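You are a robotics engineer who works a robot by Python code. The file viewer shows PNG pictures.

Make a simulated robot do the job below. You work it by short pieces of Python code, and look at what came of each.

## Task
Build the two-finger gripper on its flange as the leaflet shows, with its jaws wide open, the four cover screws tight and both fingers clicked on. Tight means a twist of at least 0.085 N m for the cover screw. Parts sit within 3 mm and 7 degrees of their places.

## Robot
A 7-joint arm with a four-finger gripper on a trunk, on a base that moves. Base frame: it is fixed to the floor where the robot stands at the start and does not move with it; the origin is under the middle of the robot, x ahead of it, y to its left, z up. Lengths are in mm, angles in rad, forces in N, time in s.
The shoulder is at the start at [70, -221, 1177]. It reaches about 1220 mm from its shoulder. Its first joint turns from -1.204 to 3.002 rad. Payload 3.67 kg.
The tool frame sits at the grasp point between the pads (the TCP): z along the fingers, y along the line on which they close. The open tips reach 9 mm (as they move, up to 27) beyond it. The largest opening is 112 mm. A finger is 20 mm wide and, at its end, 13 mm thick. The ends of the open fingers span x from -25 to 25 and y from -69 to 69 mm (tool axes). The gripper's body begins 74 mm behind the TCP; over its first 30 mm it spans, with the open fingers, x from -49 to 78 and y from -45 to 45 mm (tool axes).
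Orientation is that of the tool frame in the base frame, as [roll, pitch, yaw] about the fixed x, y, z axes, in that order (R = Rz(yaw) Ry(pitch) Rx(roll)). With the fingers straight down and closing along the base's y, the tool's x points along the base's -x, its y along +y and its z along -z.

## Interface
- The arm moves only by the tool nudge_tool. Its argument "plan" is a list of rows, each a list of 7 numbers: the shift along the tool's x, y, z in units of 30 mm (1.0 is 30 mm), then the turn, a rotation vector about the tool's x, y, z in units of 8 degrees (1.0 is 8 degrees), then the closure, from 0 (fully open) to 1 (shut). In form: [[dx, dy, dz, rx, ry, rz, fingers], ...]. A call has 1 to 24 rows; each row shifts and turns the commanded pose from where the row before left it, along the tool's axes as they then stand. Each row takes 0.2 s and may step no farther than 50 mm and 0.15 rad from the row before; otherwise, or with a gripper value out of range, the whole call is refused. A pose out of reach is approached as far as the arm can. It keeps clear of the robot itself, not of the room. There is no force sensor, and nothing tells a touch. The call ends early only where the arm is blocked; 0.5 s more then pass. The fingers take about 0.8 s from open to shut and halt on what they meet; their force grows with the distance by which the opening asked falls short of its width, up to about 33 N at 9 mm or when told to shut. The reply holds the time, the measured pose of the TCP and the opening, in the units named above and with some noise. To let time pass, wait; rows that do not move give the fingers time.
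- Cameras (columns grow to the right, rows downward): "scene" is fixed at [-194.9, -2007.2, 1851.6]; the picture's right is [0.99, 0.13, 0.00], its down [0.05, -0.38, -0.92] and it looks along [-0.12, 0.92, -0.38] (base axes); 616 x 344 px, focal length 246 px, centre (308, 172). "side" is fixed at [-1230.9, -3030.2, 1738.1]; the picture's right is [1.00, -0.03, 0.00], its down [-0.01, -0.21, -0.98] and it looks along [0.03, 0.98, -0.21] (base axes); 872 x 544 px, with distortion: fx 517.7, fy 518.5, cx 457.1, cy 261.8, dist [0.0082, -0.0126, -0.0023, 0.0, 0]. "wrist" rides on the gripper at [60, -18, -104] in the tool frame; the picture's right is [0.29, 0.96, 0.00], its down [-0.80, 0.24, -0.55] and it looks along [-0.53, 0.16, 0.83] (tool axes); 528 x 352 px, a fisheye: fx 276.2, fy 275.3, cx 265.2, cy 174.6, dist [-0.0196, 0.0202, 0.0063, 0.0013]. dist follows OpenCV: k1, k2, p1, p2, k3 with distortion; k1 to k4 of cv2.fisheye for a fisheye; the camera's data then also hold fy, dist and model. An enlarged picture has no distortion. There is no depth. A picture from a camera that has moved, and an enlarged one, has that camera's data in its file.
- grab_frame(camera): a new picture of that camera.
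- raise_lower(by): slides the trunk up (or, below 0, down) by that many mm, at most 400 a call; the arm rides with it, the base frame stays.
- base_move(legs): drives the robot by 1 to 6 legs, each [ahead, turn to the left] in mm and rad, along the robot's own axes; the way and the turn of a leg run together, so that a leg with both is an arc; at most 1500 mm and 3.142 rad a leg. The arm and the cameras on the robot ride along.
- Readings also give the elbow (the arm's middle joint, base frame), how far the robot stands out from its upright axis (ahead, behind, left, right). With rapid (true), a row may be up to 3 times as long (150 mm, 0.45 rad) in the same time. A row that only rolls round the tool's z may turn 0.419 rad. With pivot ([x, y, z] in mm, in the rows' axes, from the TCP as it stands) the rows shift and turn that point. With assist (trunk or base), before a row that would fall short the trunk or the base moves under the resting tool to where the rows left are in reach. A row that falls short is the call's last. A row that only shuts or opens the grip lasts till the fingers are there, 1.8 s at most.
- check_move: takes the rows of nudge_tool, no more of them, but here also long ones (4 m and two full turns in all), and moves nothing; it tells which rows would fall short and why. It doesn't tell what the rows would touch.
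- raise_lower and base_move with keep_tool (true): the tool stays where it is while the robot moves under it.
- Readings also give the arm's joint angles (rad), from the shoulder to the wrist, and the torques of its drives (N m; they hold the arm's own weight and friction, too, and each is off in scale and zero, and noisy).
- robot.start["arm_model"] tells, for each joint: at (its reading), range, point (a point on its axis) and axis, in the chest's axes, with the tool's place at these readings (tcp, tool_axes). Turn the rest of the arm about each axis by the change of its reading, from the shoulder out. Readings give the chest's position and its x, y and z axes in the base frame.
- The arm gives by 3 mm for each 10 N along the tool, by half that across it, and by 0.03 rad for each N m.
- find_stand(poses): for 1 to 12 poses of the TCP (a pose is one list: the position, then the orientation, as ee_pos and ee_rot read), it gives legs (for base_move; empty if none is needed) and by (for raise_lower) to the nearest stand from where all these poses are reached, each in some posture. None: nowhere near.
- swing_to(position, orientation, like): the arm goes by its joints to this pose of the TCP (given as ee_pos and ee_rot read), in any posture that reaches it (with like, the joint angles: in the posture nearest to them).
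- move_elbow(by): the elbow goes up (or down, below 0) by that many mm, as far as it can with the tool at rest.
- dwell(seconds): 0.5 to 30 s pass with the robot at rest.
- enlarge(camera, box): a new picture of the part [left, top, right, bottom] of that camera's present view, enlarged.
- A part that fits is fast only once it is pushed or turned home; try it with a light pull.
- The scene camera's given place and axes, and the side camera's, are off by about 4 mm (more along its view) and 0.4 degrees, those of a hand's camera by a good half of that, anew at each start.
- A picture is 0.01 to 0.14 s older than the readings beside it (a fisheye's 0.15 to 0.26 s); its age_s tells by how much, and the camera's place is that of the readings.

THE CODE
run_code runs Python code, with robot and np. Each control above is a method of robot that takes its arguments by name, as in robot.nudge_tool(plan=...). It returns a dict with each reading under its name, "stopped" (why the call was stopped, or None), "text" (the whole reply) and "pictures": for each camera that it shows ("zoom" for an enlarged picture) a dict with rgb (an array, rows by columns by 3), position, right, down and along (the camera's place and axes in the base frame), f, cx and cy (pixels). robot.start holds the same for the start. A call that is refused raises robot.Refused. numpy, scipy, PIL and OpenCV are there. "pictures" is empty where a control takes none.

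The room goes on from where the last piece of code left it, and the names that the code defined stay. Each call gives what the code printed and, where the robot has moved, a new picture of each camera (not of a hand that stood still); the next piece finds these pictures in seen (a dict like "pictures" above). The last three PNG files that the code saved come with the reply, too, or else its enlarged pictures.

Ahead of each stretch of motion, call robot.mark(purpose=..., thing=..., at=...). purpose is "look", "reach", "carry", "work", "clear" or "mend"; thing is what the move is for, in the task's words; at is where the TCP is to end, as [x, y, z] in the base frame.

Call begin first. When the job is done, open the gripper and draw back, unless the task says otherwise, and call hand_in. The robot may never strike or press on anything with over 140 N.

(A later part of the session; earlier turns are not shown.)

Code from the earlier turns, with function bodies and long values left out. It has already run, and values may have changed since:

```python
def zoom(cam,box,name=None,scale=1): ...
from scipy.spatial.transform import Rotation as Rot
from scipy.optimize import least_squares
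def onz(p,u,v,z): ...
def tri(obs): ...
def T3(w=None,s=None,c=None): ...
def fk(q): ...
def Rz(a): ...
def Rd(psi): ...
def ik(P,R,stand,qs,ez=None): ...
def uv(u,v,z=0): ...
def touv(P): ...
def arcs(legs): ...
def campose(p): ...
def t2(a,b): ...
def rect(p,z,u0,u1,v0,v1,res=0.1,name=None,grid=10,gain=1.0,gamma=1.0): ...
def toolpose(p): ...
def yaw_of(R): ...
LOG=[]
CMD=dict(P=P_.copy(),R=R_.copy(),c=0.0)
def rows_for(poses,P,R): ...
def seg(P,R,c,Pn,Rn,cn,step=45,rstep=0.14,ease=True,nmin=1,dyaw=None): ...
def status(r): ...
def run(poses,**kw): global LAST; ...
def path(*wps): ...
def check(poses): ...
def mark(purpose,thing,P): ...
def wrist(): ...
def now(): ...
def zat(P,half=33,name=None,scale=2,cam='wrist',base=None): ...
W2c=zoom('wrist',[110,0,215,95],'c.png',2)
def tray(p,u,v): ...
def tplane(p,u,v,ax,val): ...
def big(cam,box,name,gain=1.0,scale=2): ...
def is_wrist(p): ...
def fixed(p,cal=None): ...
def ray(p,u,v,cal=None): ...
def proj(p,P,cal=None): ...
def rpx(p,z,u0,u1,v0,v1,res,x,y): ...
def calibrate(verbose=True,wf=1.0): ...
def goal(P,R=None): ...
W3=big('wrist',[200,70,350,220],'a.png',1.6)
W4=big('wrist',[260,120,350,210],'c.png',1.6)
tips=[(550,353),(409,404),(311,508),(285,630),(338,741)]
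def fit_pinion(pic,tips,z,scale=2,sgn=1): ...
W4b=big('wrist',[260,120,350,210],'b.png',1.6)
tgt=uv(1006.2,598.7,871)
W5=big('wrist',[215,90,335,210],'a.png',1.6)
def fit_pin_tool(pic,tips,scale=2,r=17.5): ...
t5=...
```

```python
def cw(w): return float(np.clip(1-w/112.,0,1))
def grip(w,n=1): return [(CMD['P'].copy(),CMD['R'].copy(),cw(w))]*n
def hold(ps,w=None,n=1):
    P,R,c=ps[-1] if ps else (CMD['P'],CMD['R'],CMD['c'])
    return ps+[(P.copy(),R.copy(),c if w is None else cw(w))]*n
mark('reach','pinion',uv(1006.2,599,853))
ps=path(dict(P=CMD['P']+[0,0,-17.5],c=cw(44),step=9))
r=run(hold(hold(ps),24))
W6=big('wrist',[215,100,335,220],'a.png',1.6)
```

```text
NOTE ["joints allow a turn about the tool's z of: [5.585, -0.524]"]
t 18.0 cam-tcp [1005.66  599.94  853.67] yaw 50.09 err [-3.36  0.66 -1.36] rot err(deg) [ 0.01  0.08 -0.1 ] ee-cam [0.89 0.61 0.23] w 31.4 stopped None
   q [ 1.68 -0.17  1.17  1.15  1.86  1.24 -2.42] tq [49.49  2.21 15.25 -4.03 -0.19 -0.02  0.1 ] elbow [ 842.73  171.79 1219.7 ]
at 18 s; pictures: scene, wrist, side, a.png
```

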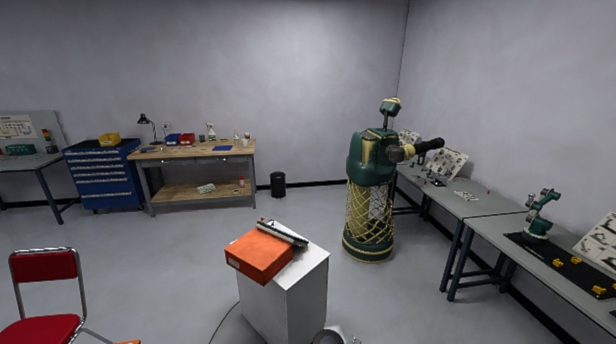

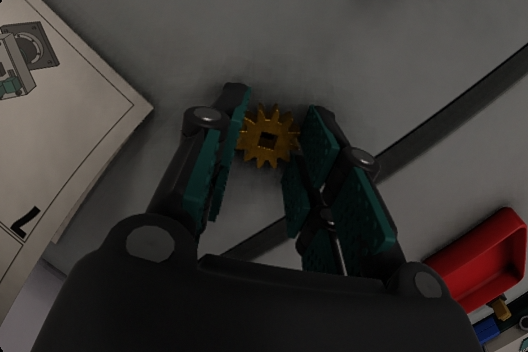

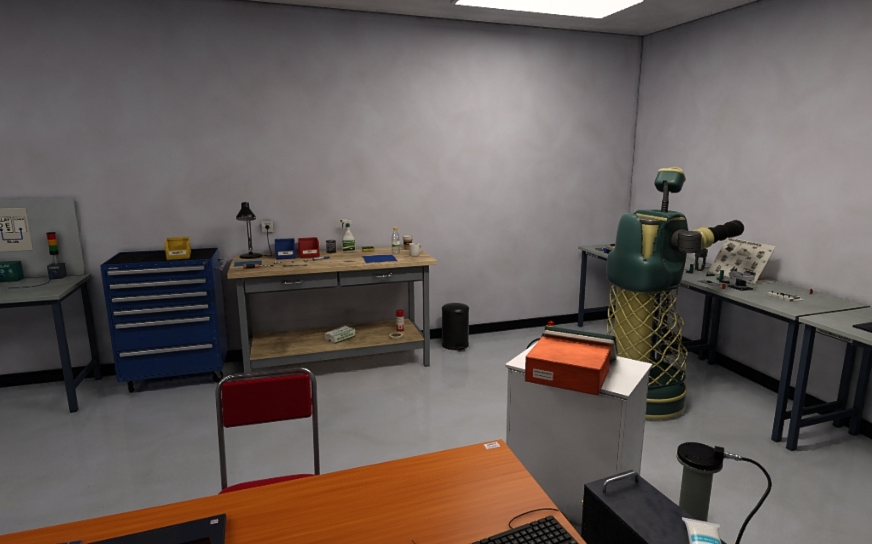

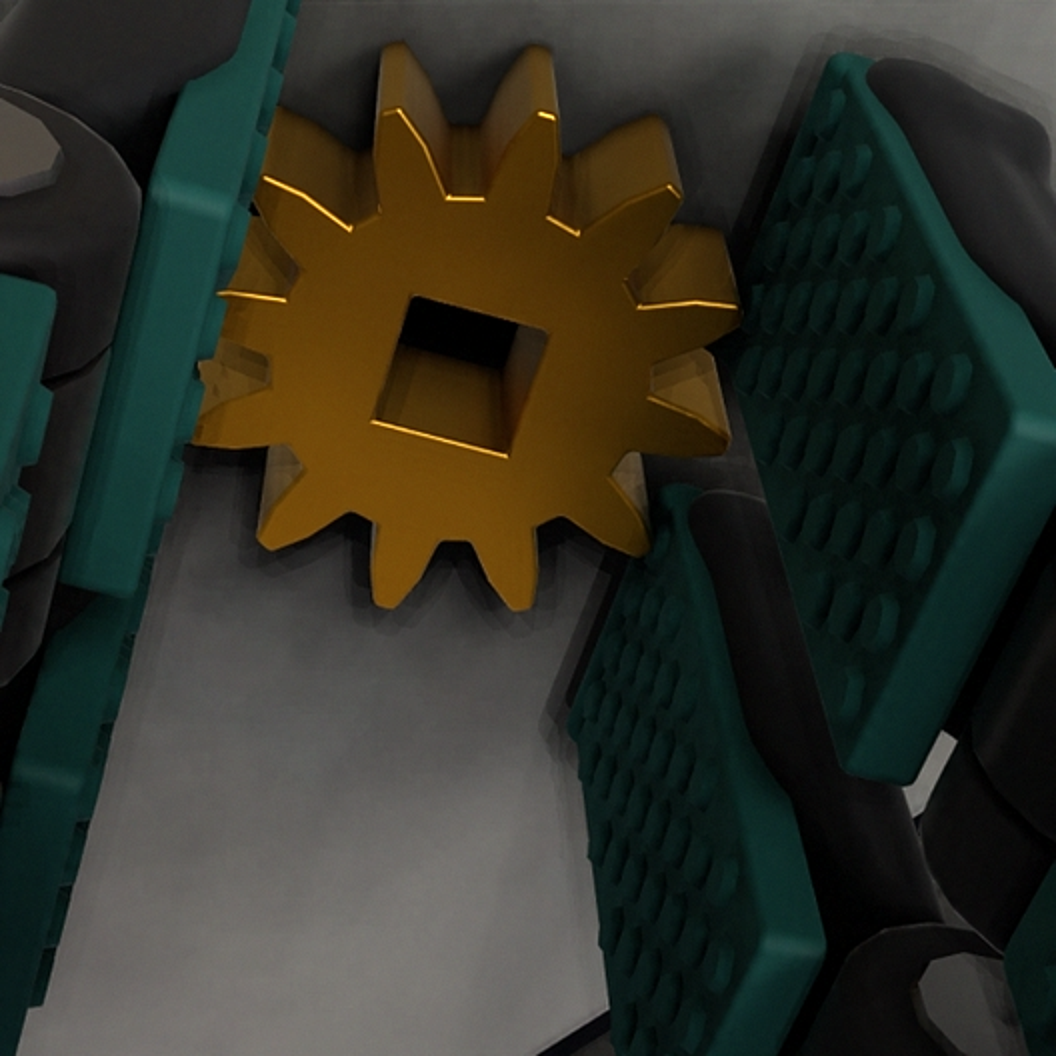

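```python
t6=[(548,115),(392,111),None,None,None,(264,545),(386,608),(521,610),(645,552),(728,446),(741,314),(677,190)]
def fit_pin_tool(pic,tips,scale=2,r=17.5):
    P,R=toolpose(pic);idx=[i for i,t in enumerate(tips) if t];T=np.array([tips[i] for i in idx])
    def f(x):
        a=np.radians(x[3]-30*np.array(idx))
        Rr=Rot.from_rotvec([x[4],x[5],0]).as_matrix()
        pts=x[:3]+np.stack([r*np.cos(a),r*np.sin(a),0*a],1)@Rr.T
        return np.r_[(proj(pic,P+pts@R.T)-T/scale).ravel(),x[4:6]*5]
    best=min((least_squares(f,[0,0,30,a0,0,0]) for a0 in range(0,360,60)),key=lambda s:s.cost)
    return best.x[:4],np.degrees(best.x[4:]),np.sqrt(2*best.cost/len(T))
print(fit_pin_tool(W6,t6),fit_pin_tool(W5,t5))
mark('carry','pinion',uv(865,91,940))
ps=path(dict(P=CMD['P']+uv(-4,0,45),step=25,ease=False),dict(P=uv(965,500,985),R=Rd(42),ease=False),dict(P=uv(884,92,992),R=Rd(18)))
print(len(ps));check(ps)
r=run(ps)
W7=big('wrist',[130,0,430,200],'a.png',1.4,2.5)
```

```text
(array([ -0.53,   0.41,  25.15, 360.23]), array([ 0.25, -0.43]), np.float64(0.5012912031976462)) (array([ -0.3 ,   0.22,  41.28, 360.19]), array([ 0.32, -0.05]), np.float64(0.40882256816435814))
17
every row is in reach
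NOTE ["joints allow a turn about the tool's z of: [5.76, -1.047]"]
t 22.4 cam-tcp [882.29  93.85 988.79] yaw 18.30 err [-1.71  1.85 -3.21] rot err(deg) [-0.05 -0.1   0.3 ] ee-cam [0.31 0.01 0.91] w 31.4 stopped None
   q [ 2.1   0.84  1.01  2.14  1.79  1.27 -1.95] tq [35.07 -9.33 16.35 -3.26 -0.22 -0.01  0.11] elbow [ 678.93 -321.33 1348.  ]
at 22 s; pictures: scene, wrist, side, a.png
```

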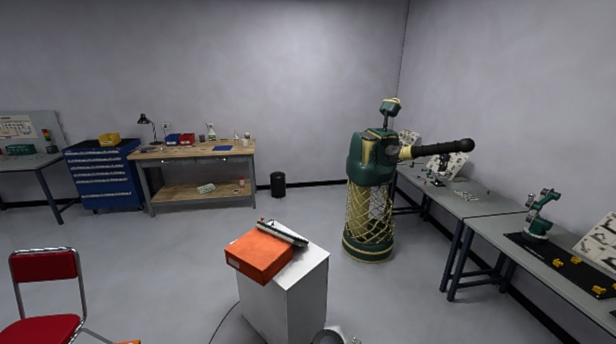

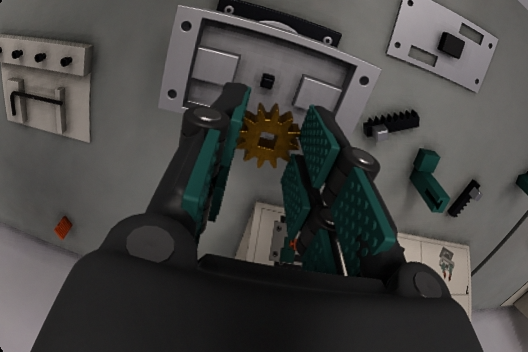

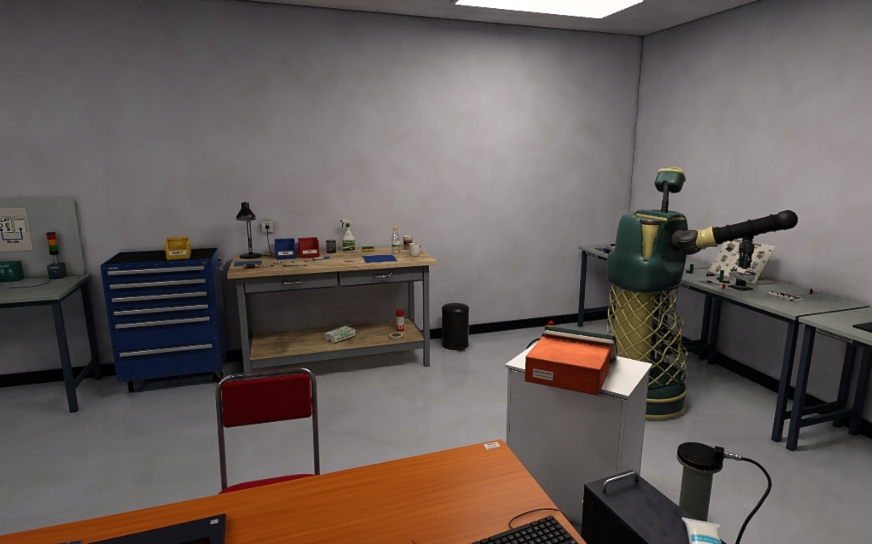

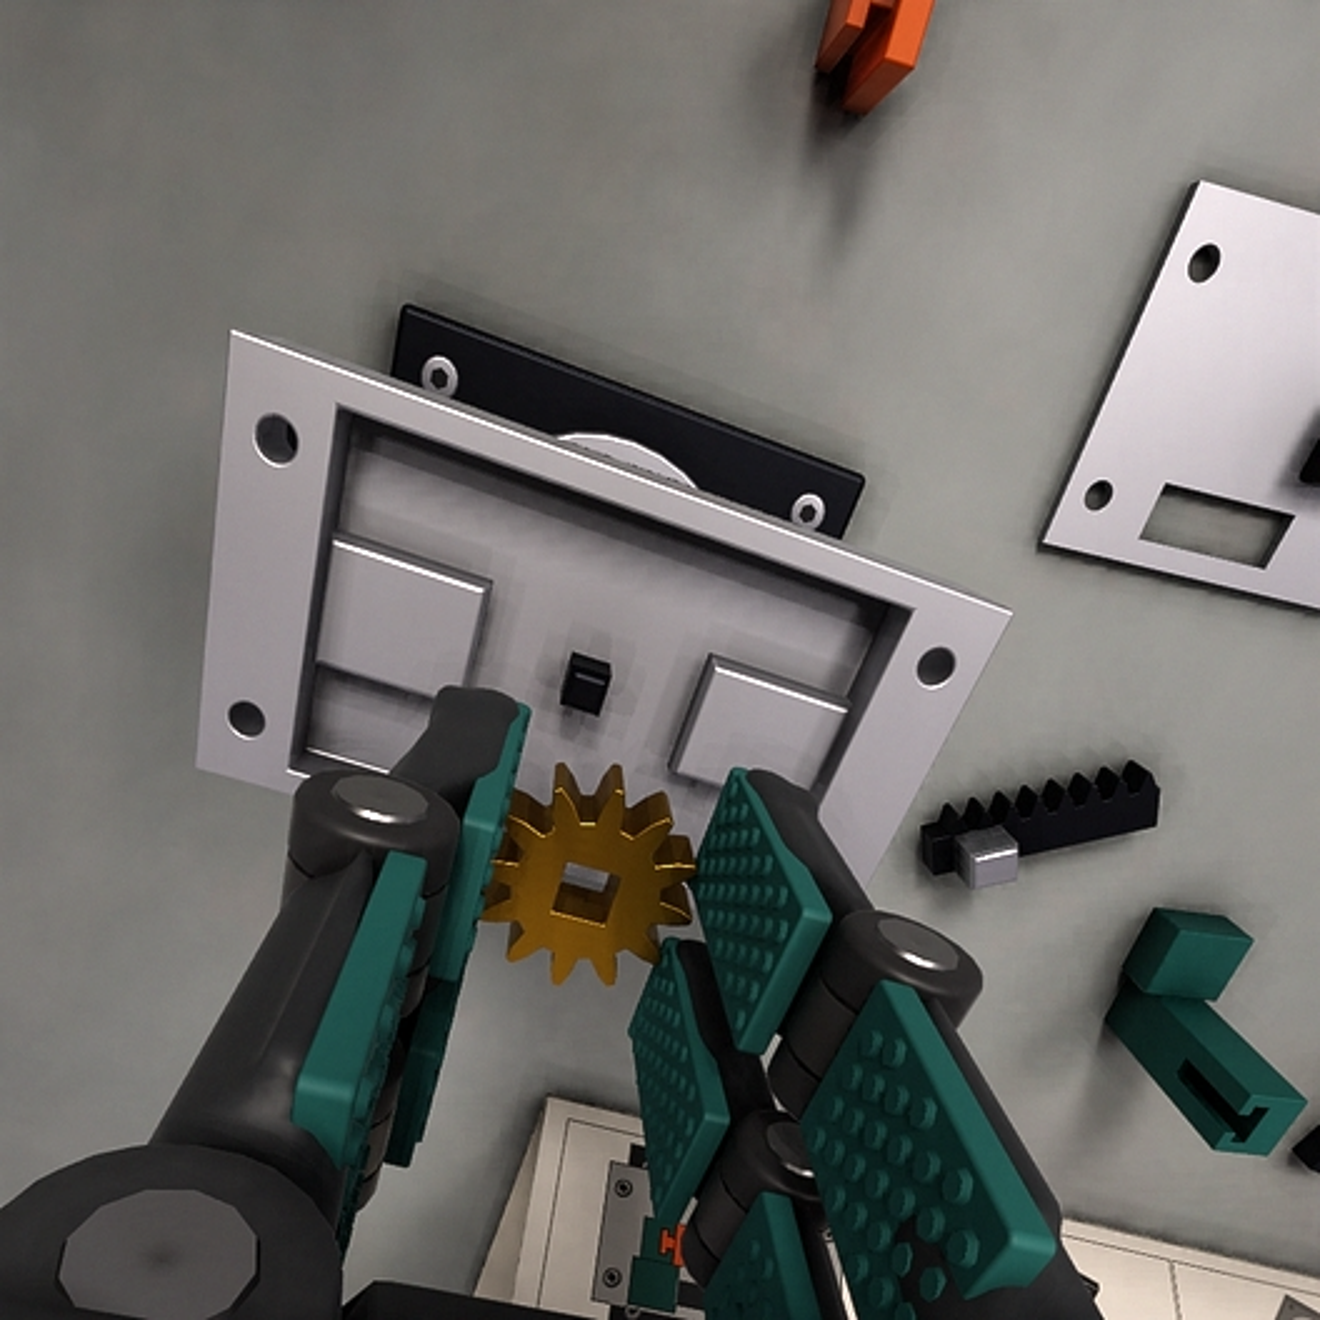

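```python
import os
from scipy.ndimage import map_coordinates,gaussian_filter
def sample(p,pts,sig=0.7):
    g=p.get('_g')
    if g is None: g=p['_g']=gaussian_filter(p['rgb'].astype(float).mean(2),sig)
    q=proj(p,pts.reshape(-1,3)); return map_coordinates(g,[q[:,1]-.5,q[:,0]-.5],order=1,mode='nearest').reshape(pts.shape[:-1])
def find_circle(p,C,r,search=3.0,pol=1,rtol=0.5):
    """centre of a circle of radius about r in the level plane through C; pol=1: darker inside"""
    C=np.array(C,float);a=np.radians(np.arange(0,360,6));D=np.stack([np.cos(a),np.sin(a),0*a],1)
    best=None;g=np.arange(-search,search+.01,0.25)
    GX,GY=np.meshgrid(g,g);off=np.stack([GX.ravel(),GY.ravel(),0*GX.ravel()],1)
    s=pol*(sample(p,C+off[:,None]+D[None]*(r+.5))-sample(p,C+off[:,None]+D[None]*(r-.5)))
    C=C+off[np.argmax(np.tanh(s/15).sum(1)+0.01*s.mean(1))]
    for it in range(2):
        rr=np.arange(r-rtol-.2,r+rtol+.21,0.04)
        prof=sample(p,C+D[:,None]*rr[None,:,None]);gr=pol*np.gradient(prof,axis=1)
        k=np.argmax(gr[:,2:-2],1)+2;pts=C[:2]+D[:,:2]*rr[k][:,None];wt=np.clip(gr[np.arange(len(k)),k]/0.5,0,1)
        s=least_squares(lambda x:wt*(np.linalg.norm(pts-x[:2],axis=1)-x[2]),[*C[:2],r],loss='cauchy',f_scale=0.06)
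        C[:2]=s.x[:2]
    return C,s.x[2],np.median(np.abs(s.fun))
pw=wrist()
HZ={}
for n,(u,v) in dict(nr=(278,439),nl=(936,666),fr=(246,719)).items():
    C=onz(W7,u/2.5,v/2.5,917); z=zat(C,30,base=pw); C,rr,e=find_circle(z,C,3.3); HZ[n]=(z,C); print(n,touv(C),rr,e)
sh=onz(W7,585/2.5,695/2.5,916);print('shaft',touv(sh))
W7s=zat(sh,44,base=pw)
rect(W7s,916,850,880,76,106,0.035,'a.png',grid=2,gain=1.5,gamma=0.55);
W7h=zoom('wrist',[150,0,390,140]);rect(W7h,917,820,910,15,168,0.12,'b.png',gain=1.3);
```

```text
nr [840.45  28.87 917.  ] 3.3786246224770555 0.03971711982610682
nl [841.69 150.4  917.  ] 3.557474947477699 0.07532396799813368
fr [887.95  28.47 917.  ] 3.33927028165778 0.030245345026986836
shaft [865.48  89.34 916.  ]
at 22 s; pictures: a.png, b.png
```

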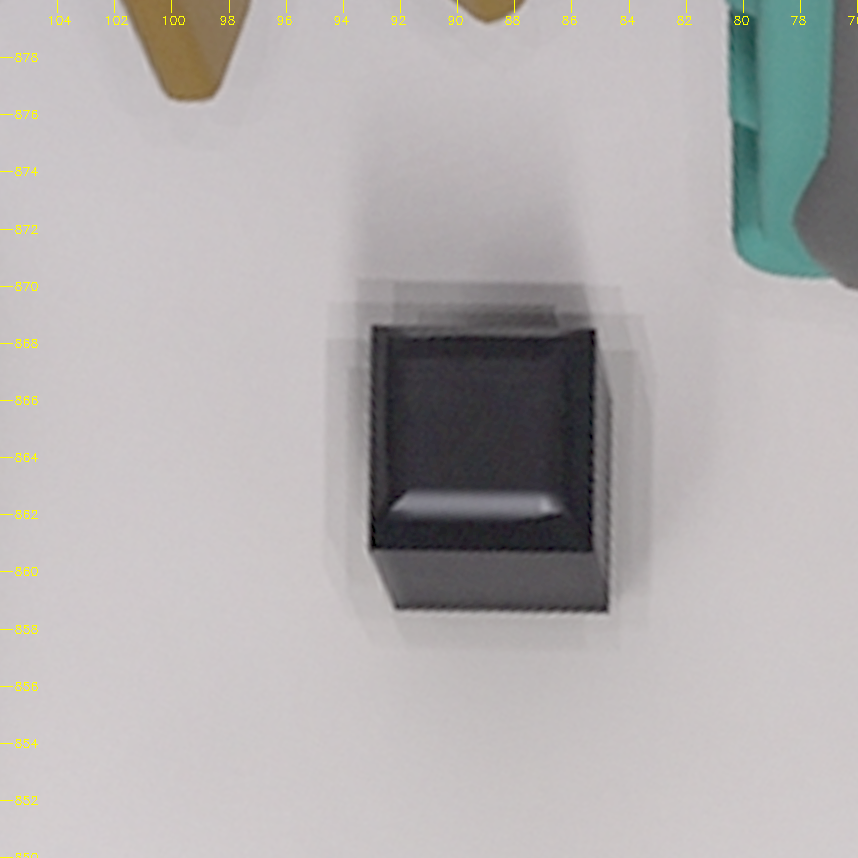

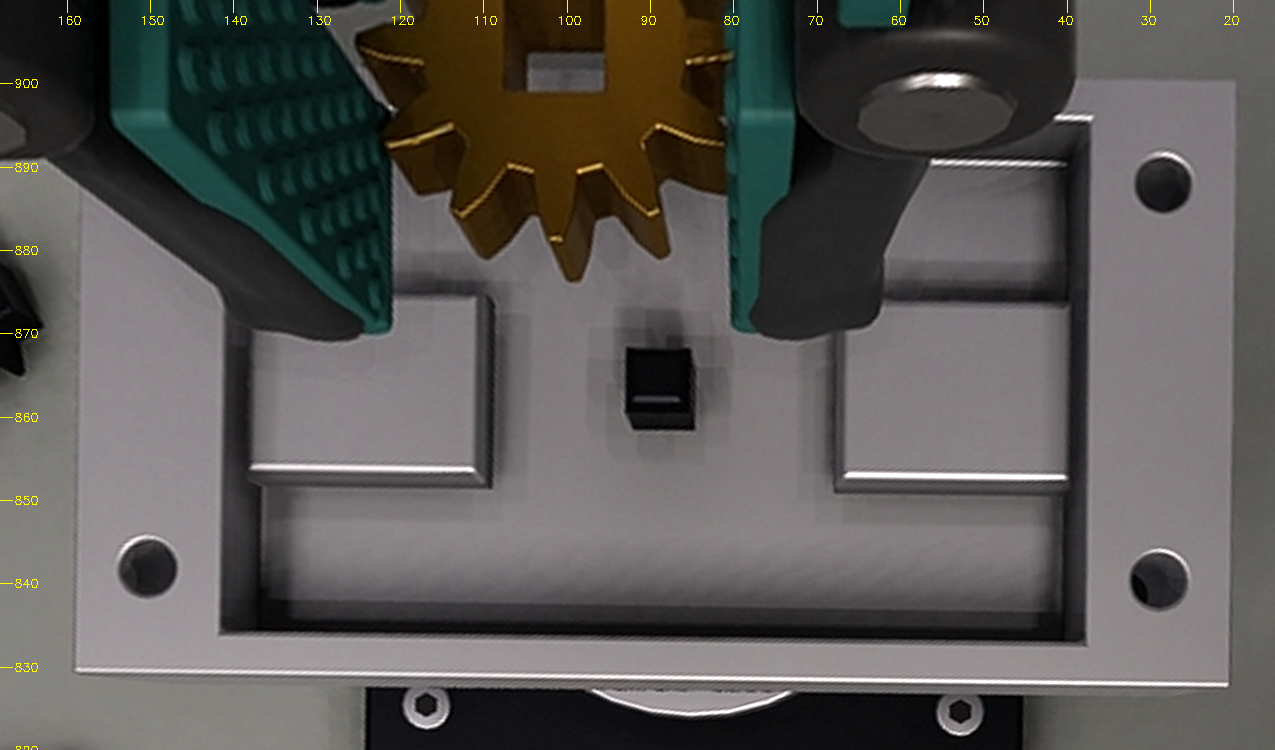

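```python
HA,HB=47.5/2,121.6/2
HOLES=dict(nr=(-HA,-HB),nl=(-HA,HB),fr=(HA,-HB),fl=(HA,HB))
HOUS=dict(C=uv(864.8,89.44,917),yaw=17.45)
def hw(a,b,c=0,H=None):
    H=H or HOUS; return H['C']+Rz(H['yaw'])@np.array([a,b,c],float)
def locate(names,H=None,c=0,r=3.4,fixz=None,verbose=True):
    """housing pose in the present picture's world, from screw holes (at height c above the housing top)"""
    H=H or HOUS;pw=wrist();obs=[]
    for n in names:
        C=hw(*HOLES[n],c,H);z=zat(C,32,base=pw);C2,rr,e=find_circle(z,C,r,search=4.5);obs.append((n,z,proj(z,C2)))
        if verbose: print('  ',n,touv(C2),round(rr,2),round(e,3))
    def f(x):
        Hn=dict(C=np.array([x[0],x[1],x[2]]),yaw=x[3])
        return np.r_[np.concatenate([(proj(z,hw(*HOLES[n],c,Hn))-q)*150/z['f'] for n,z,q in obs]),[(x[2]-H['C'][2])*0.02]]
    s=least_squares(f,[*H['C'],H['yaw']]);Hn=dict(C=s.x[:3],yaw=s.x[3])
    print('housing',touv(Hn['C']),round(Hn['yaw'],2),'res',np.abs(s.fun).max().round(3))
    return Hn
def aim(Pw,psi,pt):
    """commanded pose that puts tool point pt at Pw with tool yaw psi (present picture's world)"""
    Pm,Rm=now();Rn=Rz(psi-yaw_of(Rm))@Rm
    d=(np.array(Pw)-Rn@np.array(pt,float))-Pm
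    return dict(P=CMD['P']+d,R=Rz(psi-yaw_of(Rm))@CMD['R'])
PIN=np.array([-0.53,0.41,35.15])  # centre of the pinion's underside, tool frame
H1=locate(['nr','nl','fr'])
g=aim(hw(0,0,3,H1),H1['yaw']+0.23,PIN)
r=run(path(dict(**g,step=16)))
W8=big('wrist',[215,100,335,220],'a.png',1.6)
```

```text
nr [840.46  28.88 917.  ] 3.37 0.038
   nl [841.98 150.31 917.  ] 3.43 0.058
   fr [887.95  28.47 917.  ] 3.34 0.041
housing [865.01  89.37 916.7 ] 17.32 res 0.082
NOTE ["joints allow a turn about the tool's z of: [5.76, -1.047]"]
t 23.6 cam-tcp [865.82  88.33 956.17] yaw 17.33 err [-0.3   1.18 -1.89] rot err(deg) [-0.09 -0.28  0.08] ee-cam [-0.76 -0.55 -0.07] w 31.4 stopped None
   q [ 2.08  0.86  0.97  2.19  1.73  1.23 -1.9 ] tq [34.48 -8.85 16.11 -2.34 -0.13 -0.05  0.12] elbow [ 681.71 -324.12 1335.8 ]
at 24 s; pictures: scene, wrist, side, a.png
```

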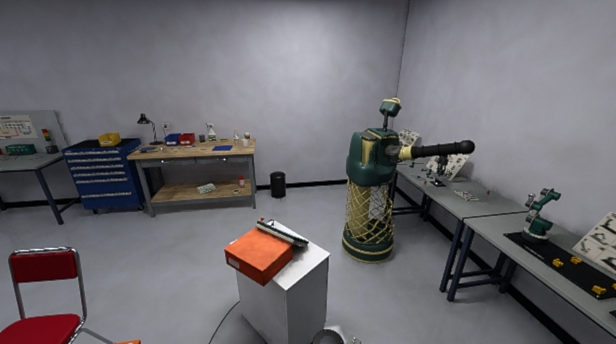

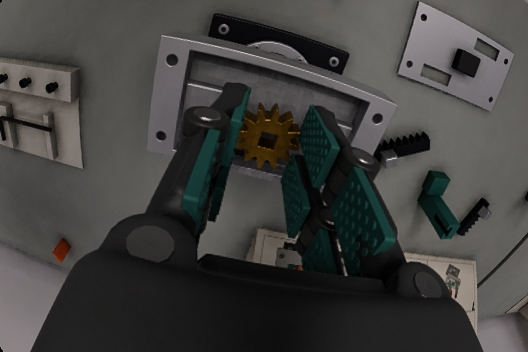

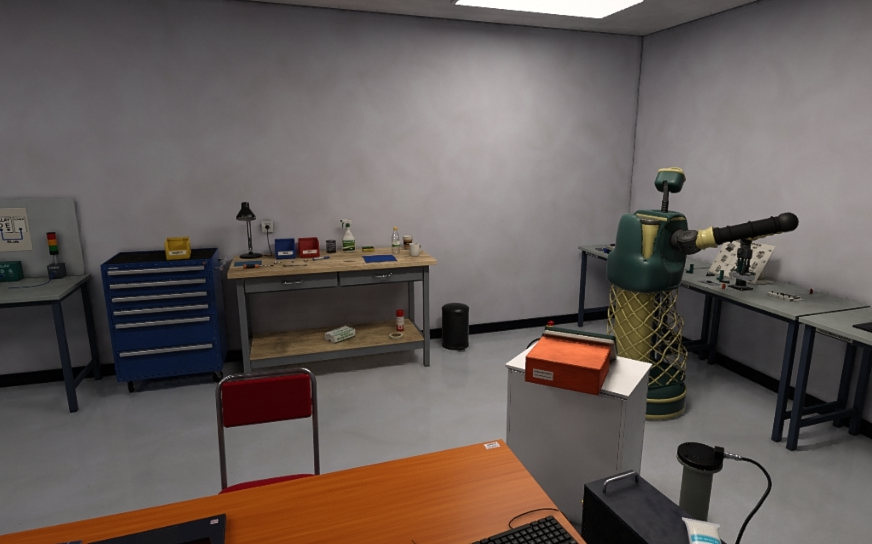

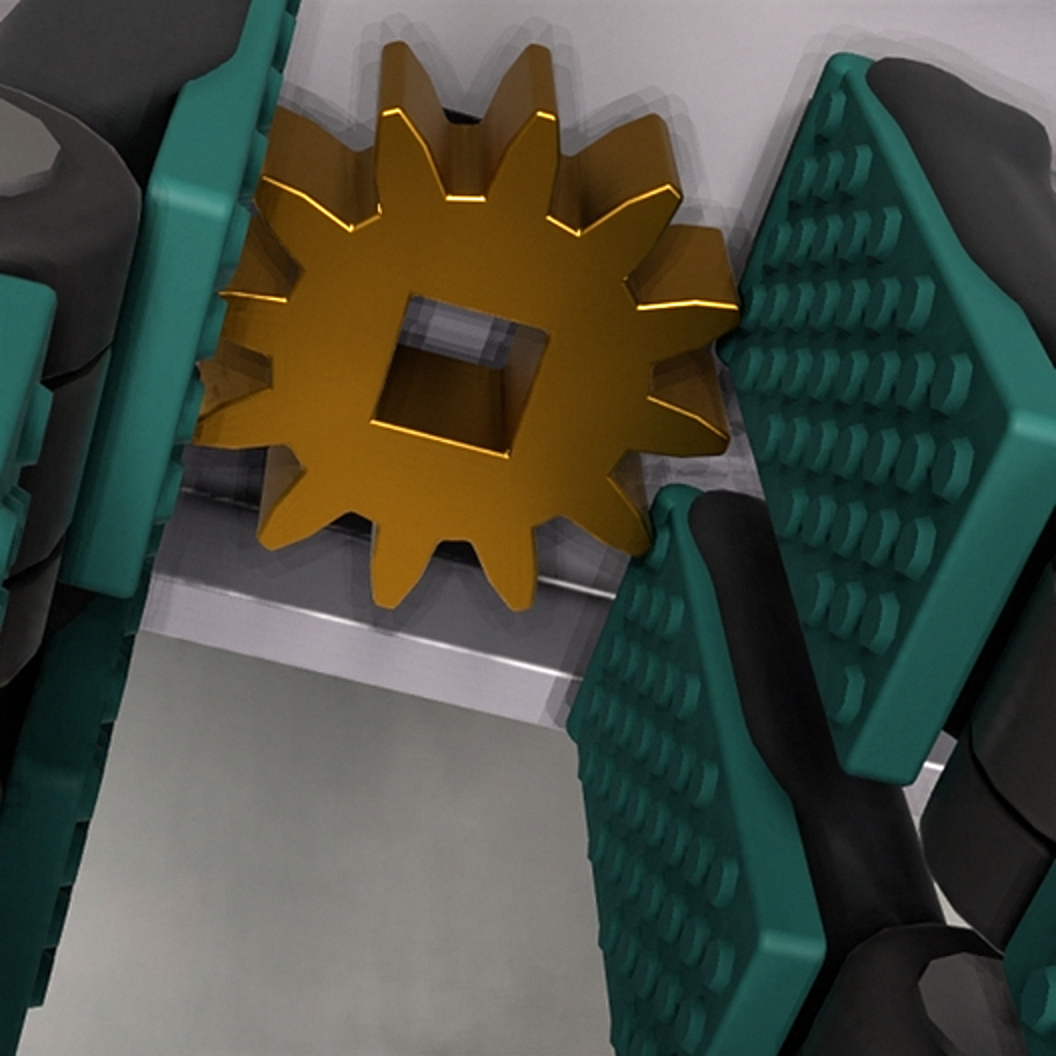

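```python
def rel(pt,H):
    P,R=now(); q=Rz(H['yaw']).T@(P+R@np.array(pt,float)-H['C']); print('in housing frame',q,'dyaw %.2f'%(yaw_of(R)-H['yaw'])); return q
H2=locate(['nr','nl','fr']);rel(PIN,H2)
pw=wrist()
W8c=zoom('wrist',[392,0,520,115]);rect(W8c,822.5,725,820,190,350,0.13,'a.png',gain=1.3)
W8r=zoom('wrist',[370,115,445,185]);rect(W8r,829.2,835,905,190,290,0.09,'b.png',gain=2,gamma=0.6);
```

```text
nr [839.09  28.4  917.  ] 3.35 0.042
   nl [840.77 148.53 917.  ] 3.36 0.026
   fr [886.17  27.82 917.  ] 3.29 0.037
housing [864.13  88.39 915.29] 17.23 res 0.084
in housing frame [2.4  0.32 5.73] dyaw 0.10
at 24 s; pictures: a.png, b.png
```

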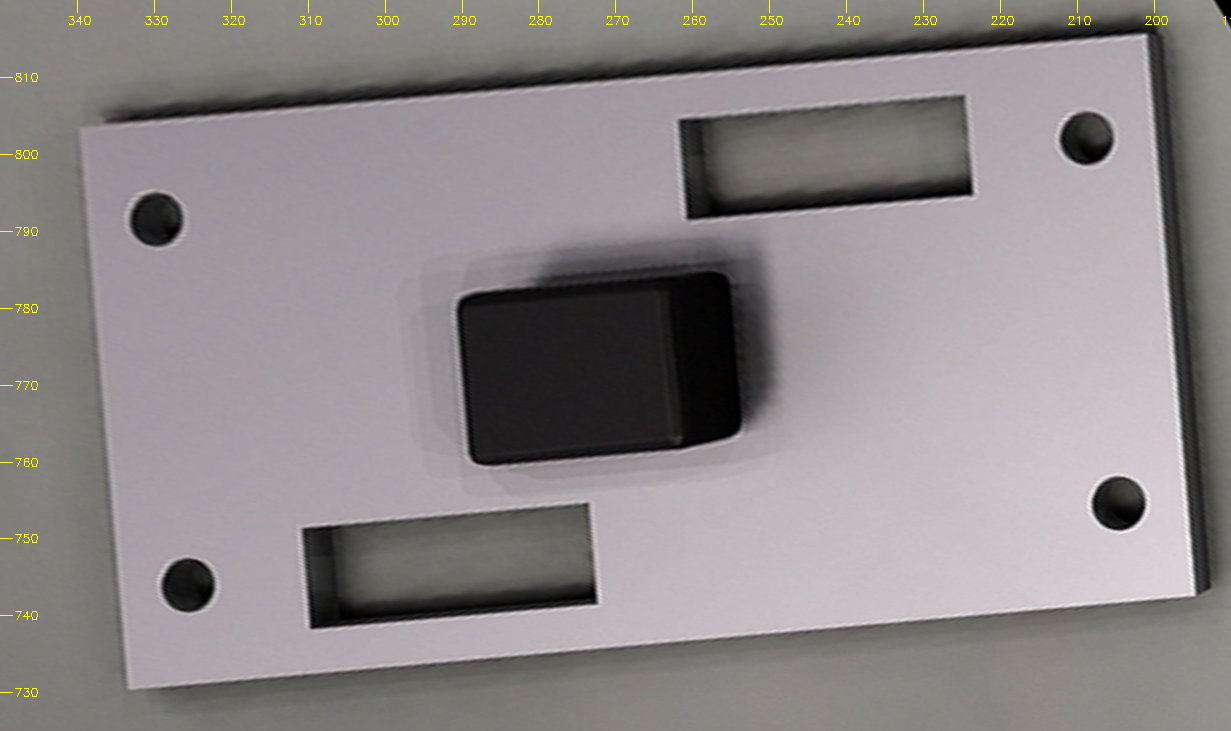

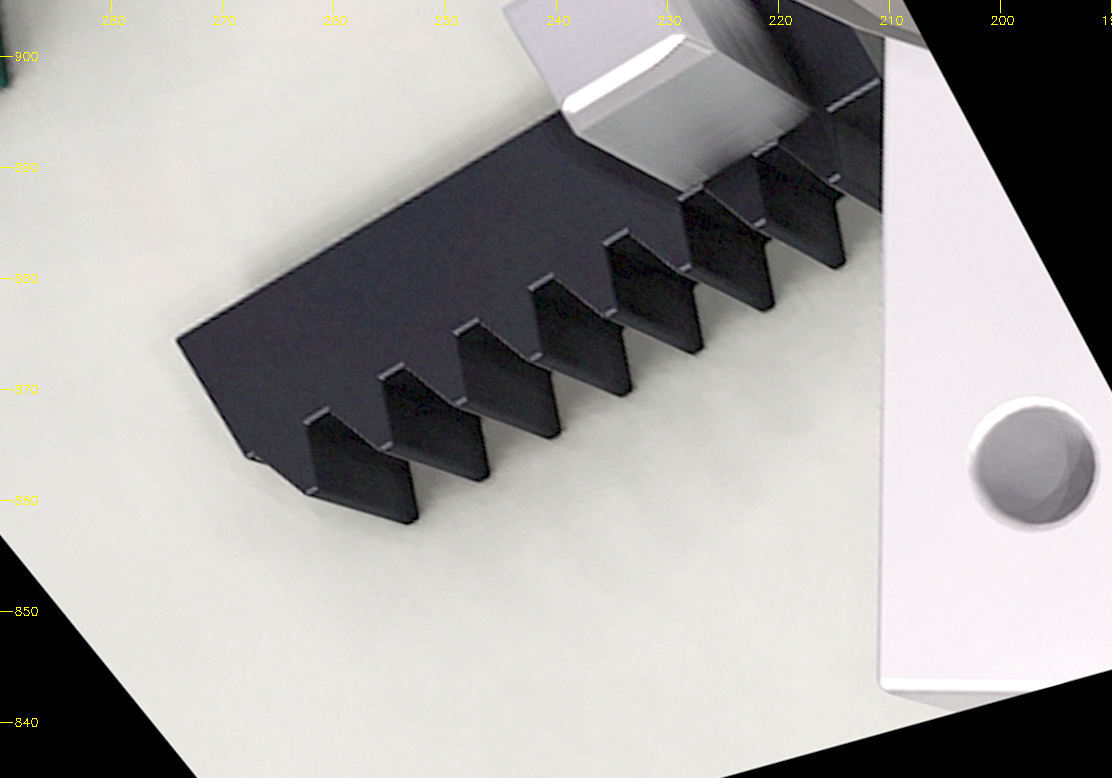

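```python
HA,HB=24,61
HOLES=dict(nr=(-HA,-HB),nl=(-HA,HB),fr=(HA,-HB),fl=(HA,HB))
H2=locate(['nr','nl','fr'],verbose=False);rel(PIN,H2)
r=robot.dwell(seconds=0.5);status(r)
H2=locate(['nr','nl','fr'],verbose=False);rel(PIN,H2)
def tray(p,u,v):
    o,d=ray(p,u,v);P,R=toolpose(p);return R.T@(o-P),R.T@d
a=tplane(W8,548/2,115/2,2,25.15);print(a,tplane(W8,540/2,45/2,0,a[0]),tplane(W8,392/2,111/2,2,25.15),tplane(W8,396/2,42/2,0,tplane(W8,392/2,111/2,2,25.15)[0]))
```

```text
housing [864.47  88.43 914.69] 17.18 res 0.072
in housing frame [2.05 0.27 6.33] dyaw 0.15
t 24.1 cam-tcp [866.03  88.24 956.09] yaw 17.29 err [-0.09  1.1  -1.97] rot err(deg) [-0.11 -0.22  0.04] ee-cam [-0.78 -0.53  0.01] w 31.4 stopped None
   q [ 2.08  0.86  0.97  2.19  1.73  1.23 -1.9 ] tq [34.63 -9.11 16.27 -2.54 -0.11  0.04  0.09] elbow [ 681.71 -324.12 1335.8 ]
housing [865.86  88.52 915.72] 17.18 res 0.069
in housing frame [0.84 0.07 5.22] dyaw 0.11
[16.96  0.46 25.15] [16.96  0.49 37.42] [14.68 -8.28 25.15] [14.68 -8.18 37.32]
at 24 s; pictures: scene, wrist, side, 104_zoom.png, 105_zoom.png, 106_zoom.png
```

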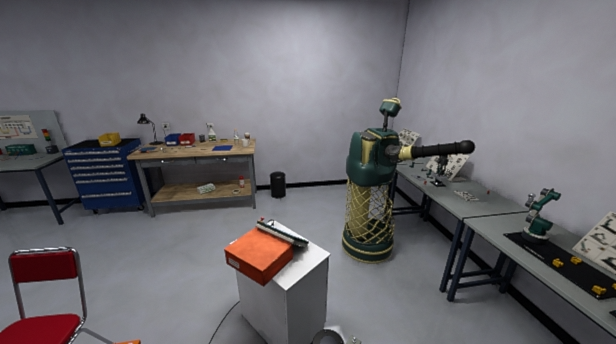

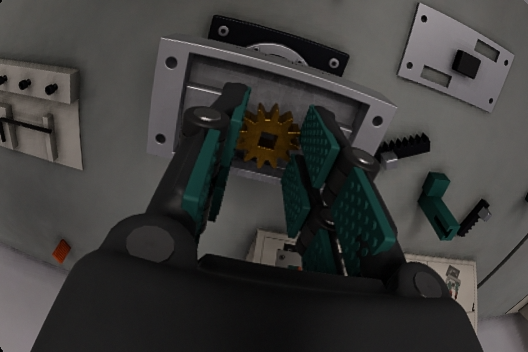

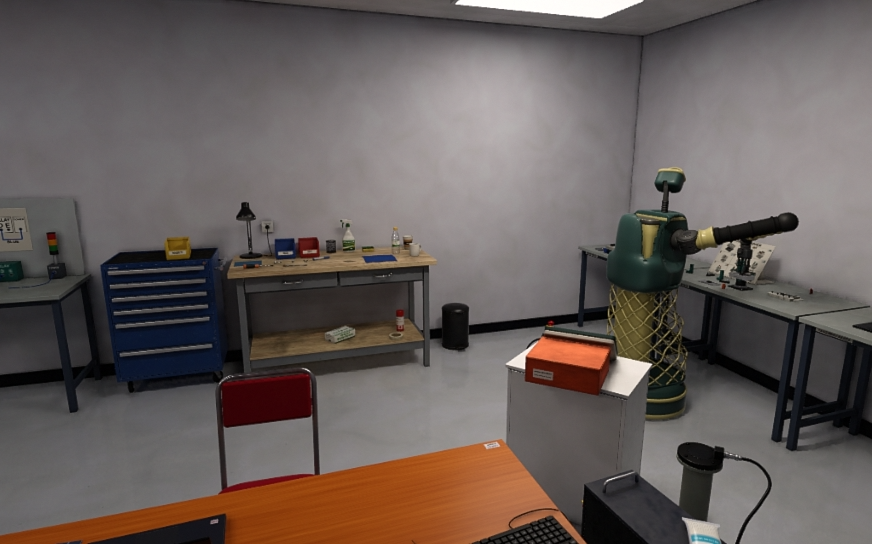

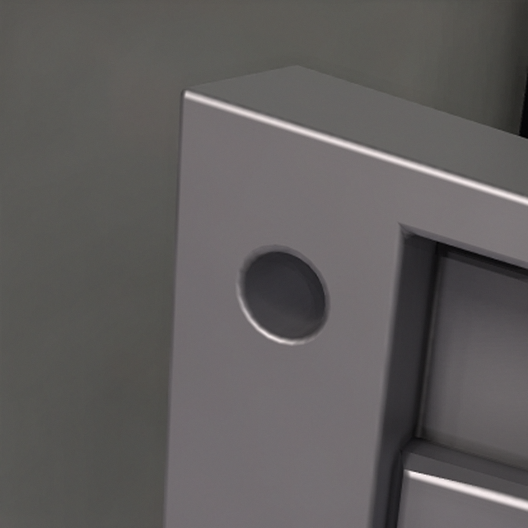

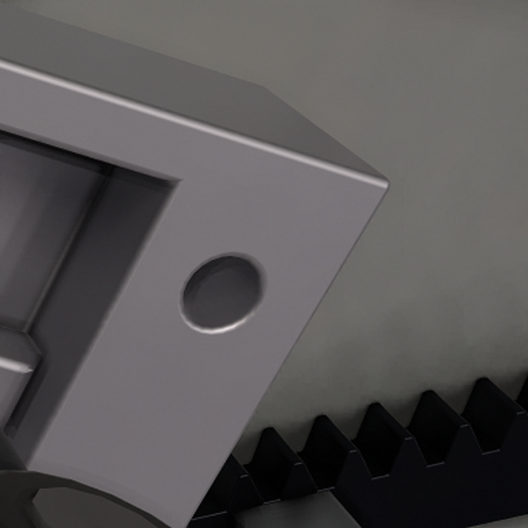

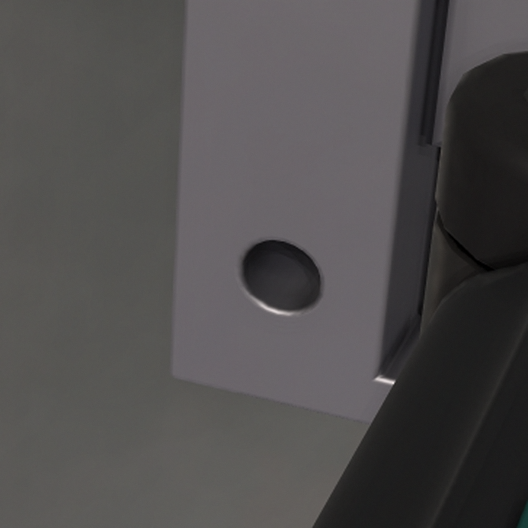

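```python
PIN=np.array([-0.53,0.41,37.3])
g1=aim(hw(0,0,1.5,H2),H2['yaw']+0.23,PIN);g2=aim(hw(0,0,-10.3,H2),H2['yaw']+0.23,PIN)
r=run(hold(path(dict(**g1),dict(**g2,step=3.5,ease=False)),n=1))
H3=locate(['nr','nl','fr'],verbose=False);rel(PIN,H3)
W9=big('wrist',[215,100,335,220],'a.png',1.6,1.5)
```

```text
NOTE ["joints allow a turn about the tool's z of: [5.76, -1.047]"]
t 25.3 cam-tcp [864.37  88.49 943.17] yaw 17.34 err [-0.9   1.4  -1.52] rot err(deg) [ 0.04 -0.25 -0.03] ee-cam [ 0.88 -0.78  1.03] w 31.4 stopped None
   q [ 2.06  0.86  0.96  2.19  1.71  1.21 -1.89] tq [33.56 -8.07 15.02 -1.24  0.24  0.3   0.09] elbow [ 683.81 -326.38 1330.4 ]
housing [864.48  89.08 914.57] 17.18 res 0.094
in housing frame [ 0.59 -0.15 -8.69] dyaw 0.16
at 25 s; pictures: scene, wrist, side, a.png
```

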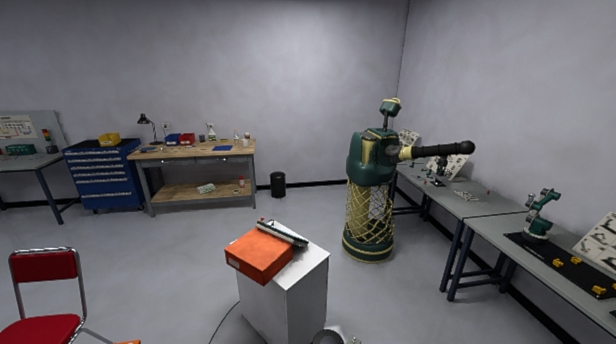

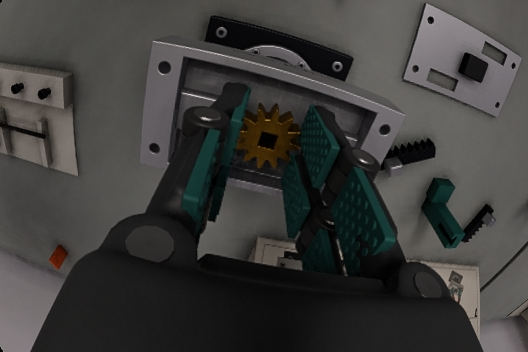

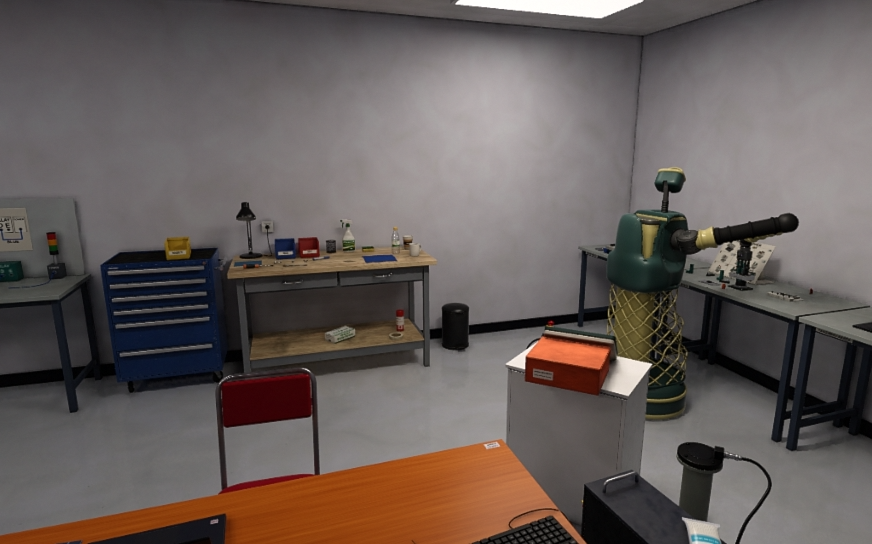

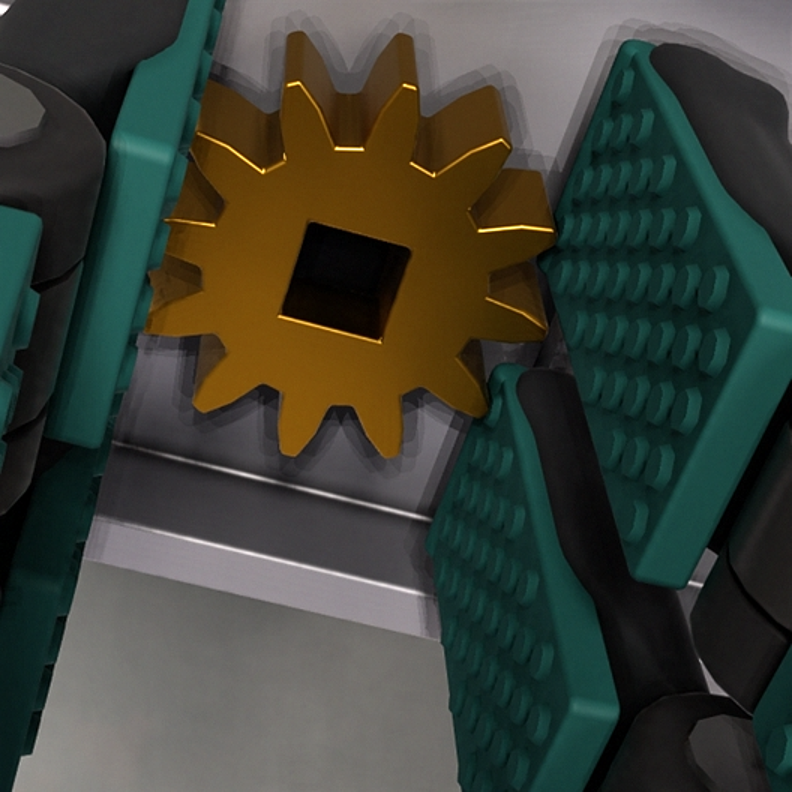

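```python
ps=path(dict(P=CMD['P']+uv(0.3,0,-3.0)))
r=run(hold(ps))
mark('clear','pinion',hw(0,0,60))
ps=grip(40)+seg(CMD['P'],CMD['R'],cw(40),CMD['P']+[0,0,32],CMD['R'],cw(40),step=18)
r=run(hold(ps))
H3=locate(['nr','nl','fr'],verbose=False);rel([0,0,0],H3)
W10=big('wrist',[215,70,325,180],'a.png',1.6,2)
```

```text
NOTE ["joints allow a turn about the tool's z of: [5.76, -1.047]"]
t 26.0 cam-tcp [865.88  87.81 941.45] yaw 17.39 err [ 0.31  0.72 -0.24] rot err(deg) [ 0.06 -0.13  0.02] ee-cam [ 0.33 -0.72  0.55] w 31.4 stopped None
   q [ 2.06  0.85  0.96  2.19  1.7   1.21 -1.89] tq [34.4  -8.39 15.01 -2.62 -0.38  0.38  0.12] elbow [ 683.24 -326.83 1327.1 ]
NOTE ["joints allow a turn about the tool's z of: [5.76, -1.047]"]
t 27.8 cam-tcp [865.41  88.89 973.11] yaw 17.42 err [-0.17  1.8  -0.59] rot err(deg) [ 0.2  -0.14  0.05] ee-cam [ 0.38 -0.19 -0.71] w 40.3 stopped None
   q [ 2.1   0.86  0.98  2.19  1.76  1.24 -1.91] tq [33.99 -9.79 16.09 -2.78 -0.07  0.03  0.09] elbow [ 675.72 -327.33 1344.8 ]
housing [866.17  89.2  916.42] 17.27 res 0.125
in housing frame [-0.76 -0.32 56.69] dyaw 0.15
at 28 s; pictures: scene, wrist, side, a.png
```

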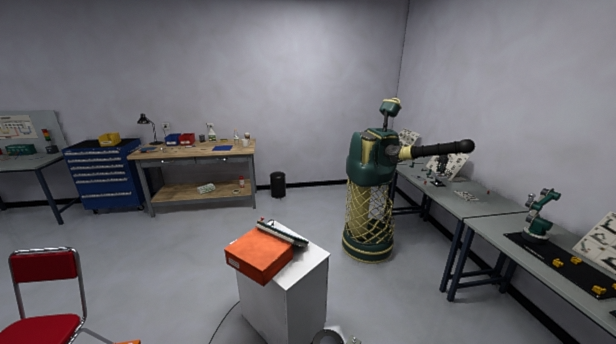

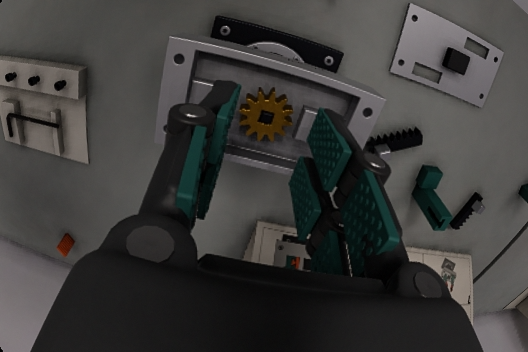

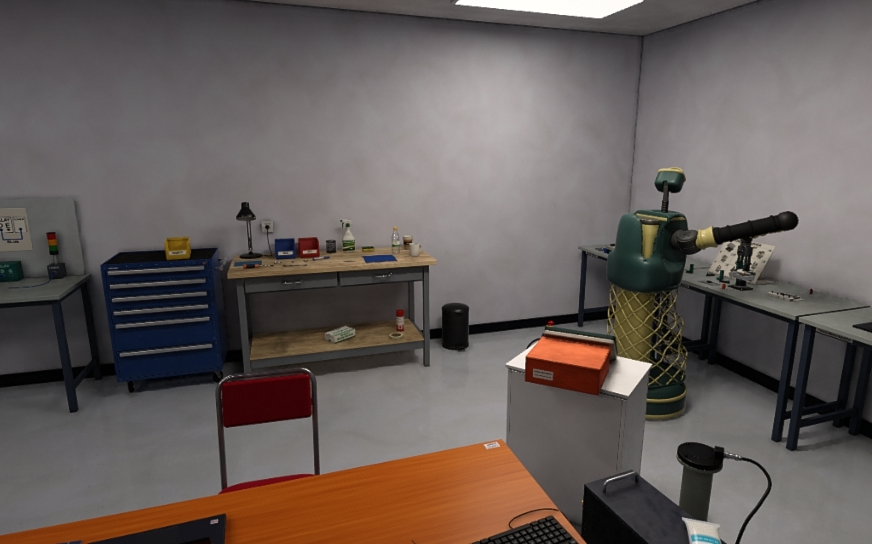

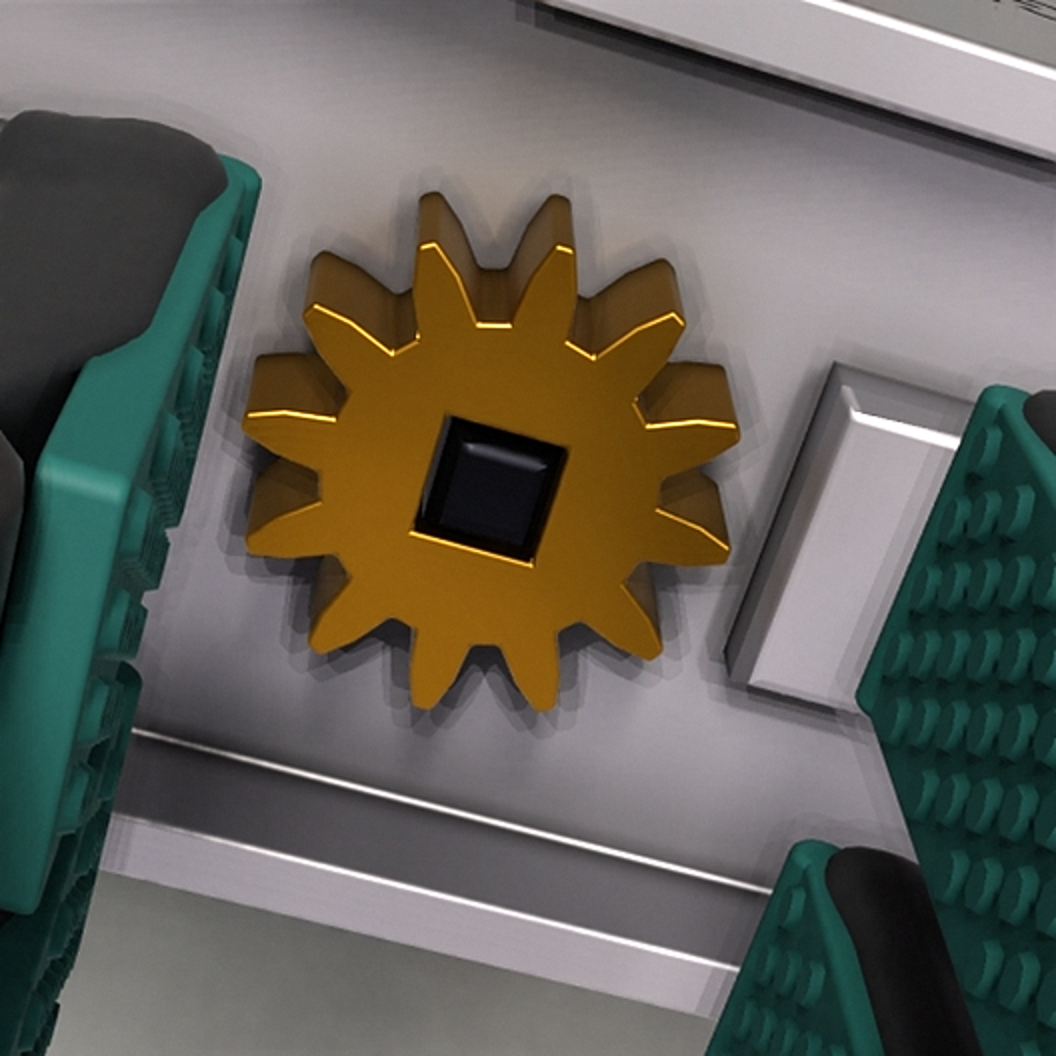

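```python
t10=[(566,248),(428,245),(311,310),(244,421),(248,545),(314,649),(422,709),(546,710),(656,656),(728,555),(739,434),(680,318)]
x,tl,e=fit_pin_tool(W10,t10);print(x,tl,e);rel(x[:3],H3);print('pinion angle in housing',yaw_of(now()[1])-x[3]+360-H3['yaw'])
# cover geometry from the rectified picture (scale to 122 mm hole spacing)
h=np.array([(157,219),(1087,137),(1119,503),(188,585)],float);c0=h.mean(0);ex=(h[0]+h[3]-h[1]-h[2])/2;sc=122/np.linalg.norm(ex);ex/=np.linalg.norm(ex);ey=np.array([-ex[1],ex[0]])
for n,q in dict(s1=(678,119),s2=(965,95),s3=(973,194),s4=(686,219),t1=(302,528),t2=(589,503),t3=(598,604),t4=(310,628),c1=(80,128),c2=(1147,33),c3=(1196,595),c4=(128,690),k1=(729,272),k2=(742,432)).items():
    d=np.array(q)-c0;print(n,round(d@ey*sc,2),round(d@ex*sc,2),end=' | ')
print()
zr=toolpose(W2c)[0][2];print(zr)
rect(W2c,829,905,1000,405,460,0.09,'a.png',grid=5,gain=2,gamma=0.6)
rect(W2c,843,905,1000,405,460,0.09,'b.png',grid=5,gain=2,gamma=0.8);
```

```text
[-1.03 -0.01 58.87  0.25] [0.05 0.01] 0.4609115350239784
in housing frame [ 0.4  -0.12 -2.18] dyaw 0.15
pinion angle in housing 359.9034611419668
s1 31.02 -8.01 | s2 30.86 -45.63 | s3 17.88 -45.53 | s4 17.92 -7.91 | t1 -17.88 45.6 | t2 -17.92 7.97 | t3 -31.16 7.96 | t4 -30.98 45.7 | c1 36.71 69.89 | c2 36.83 -70.01 | c3 -36.84 -69.95 | c4 -36.96 70.09 | k1 10.53 -12.89 | k2 -10.43 -12.75 | 
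932.8295913977286
at 28 s; pictures: a.png, b.png
```

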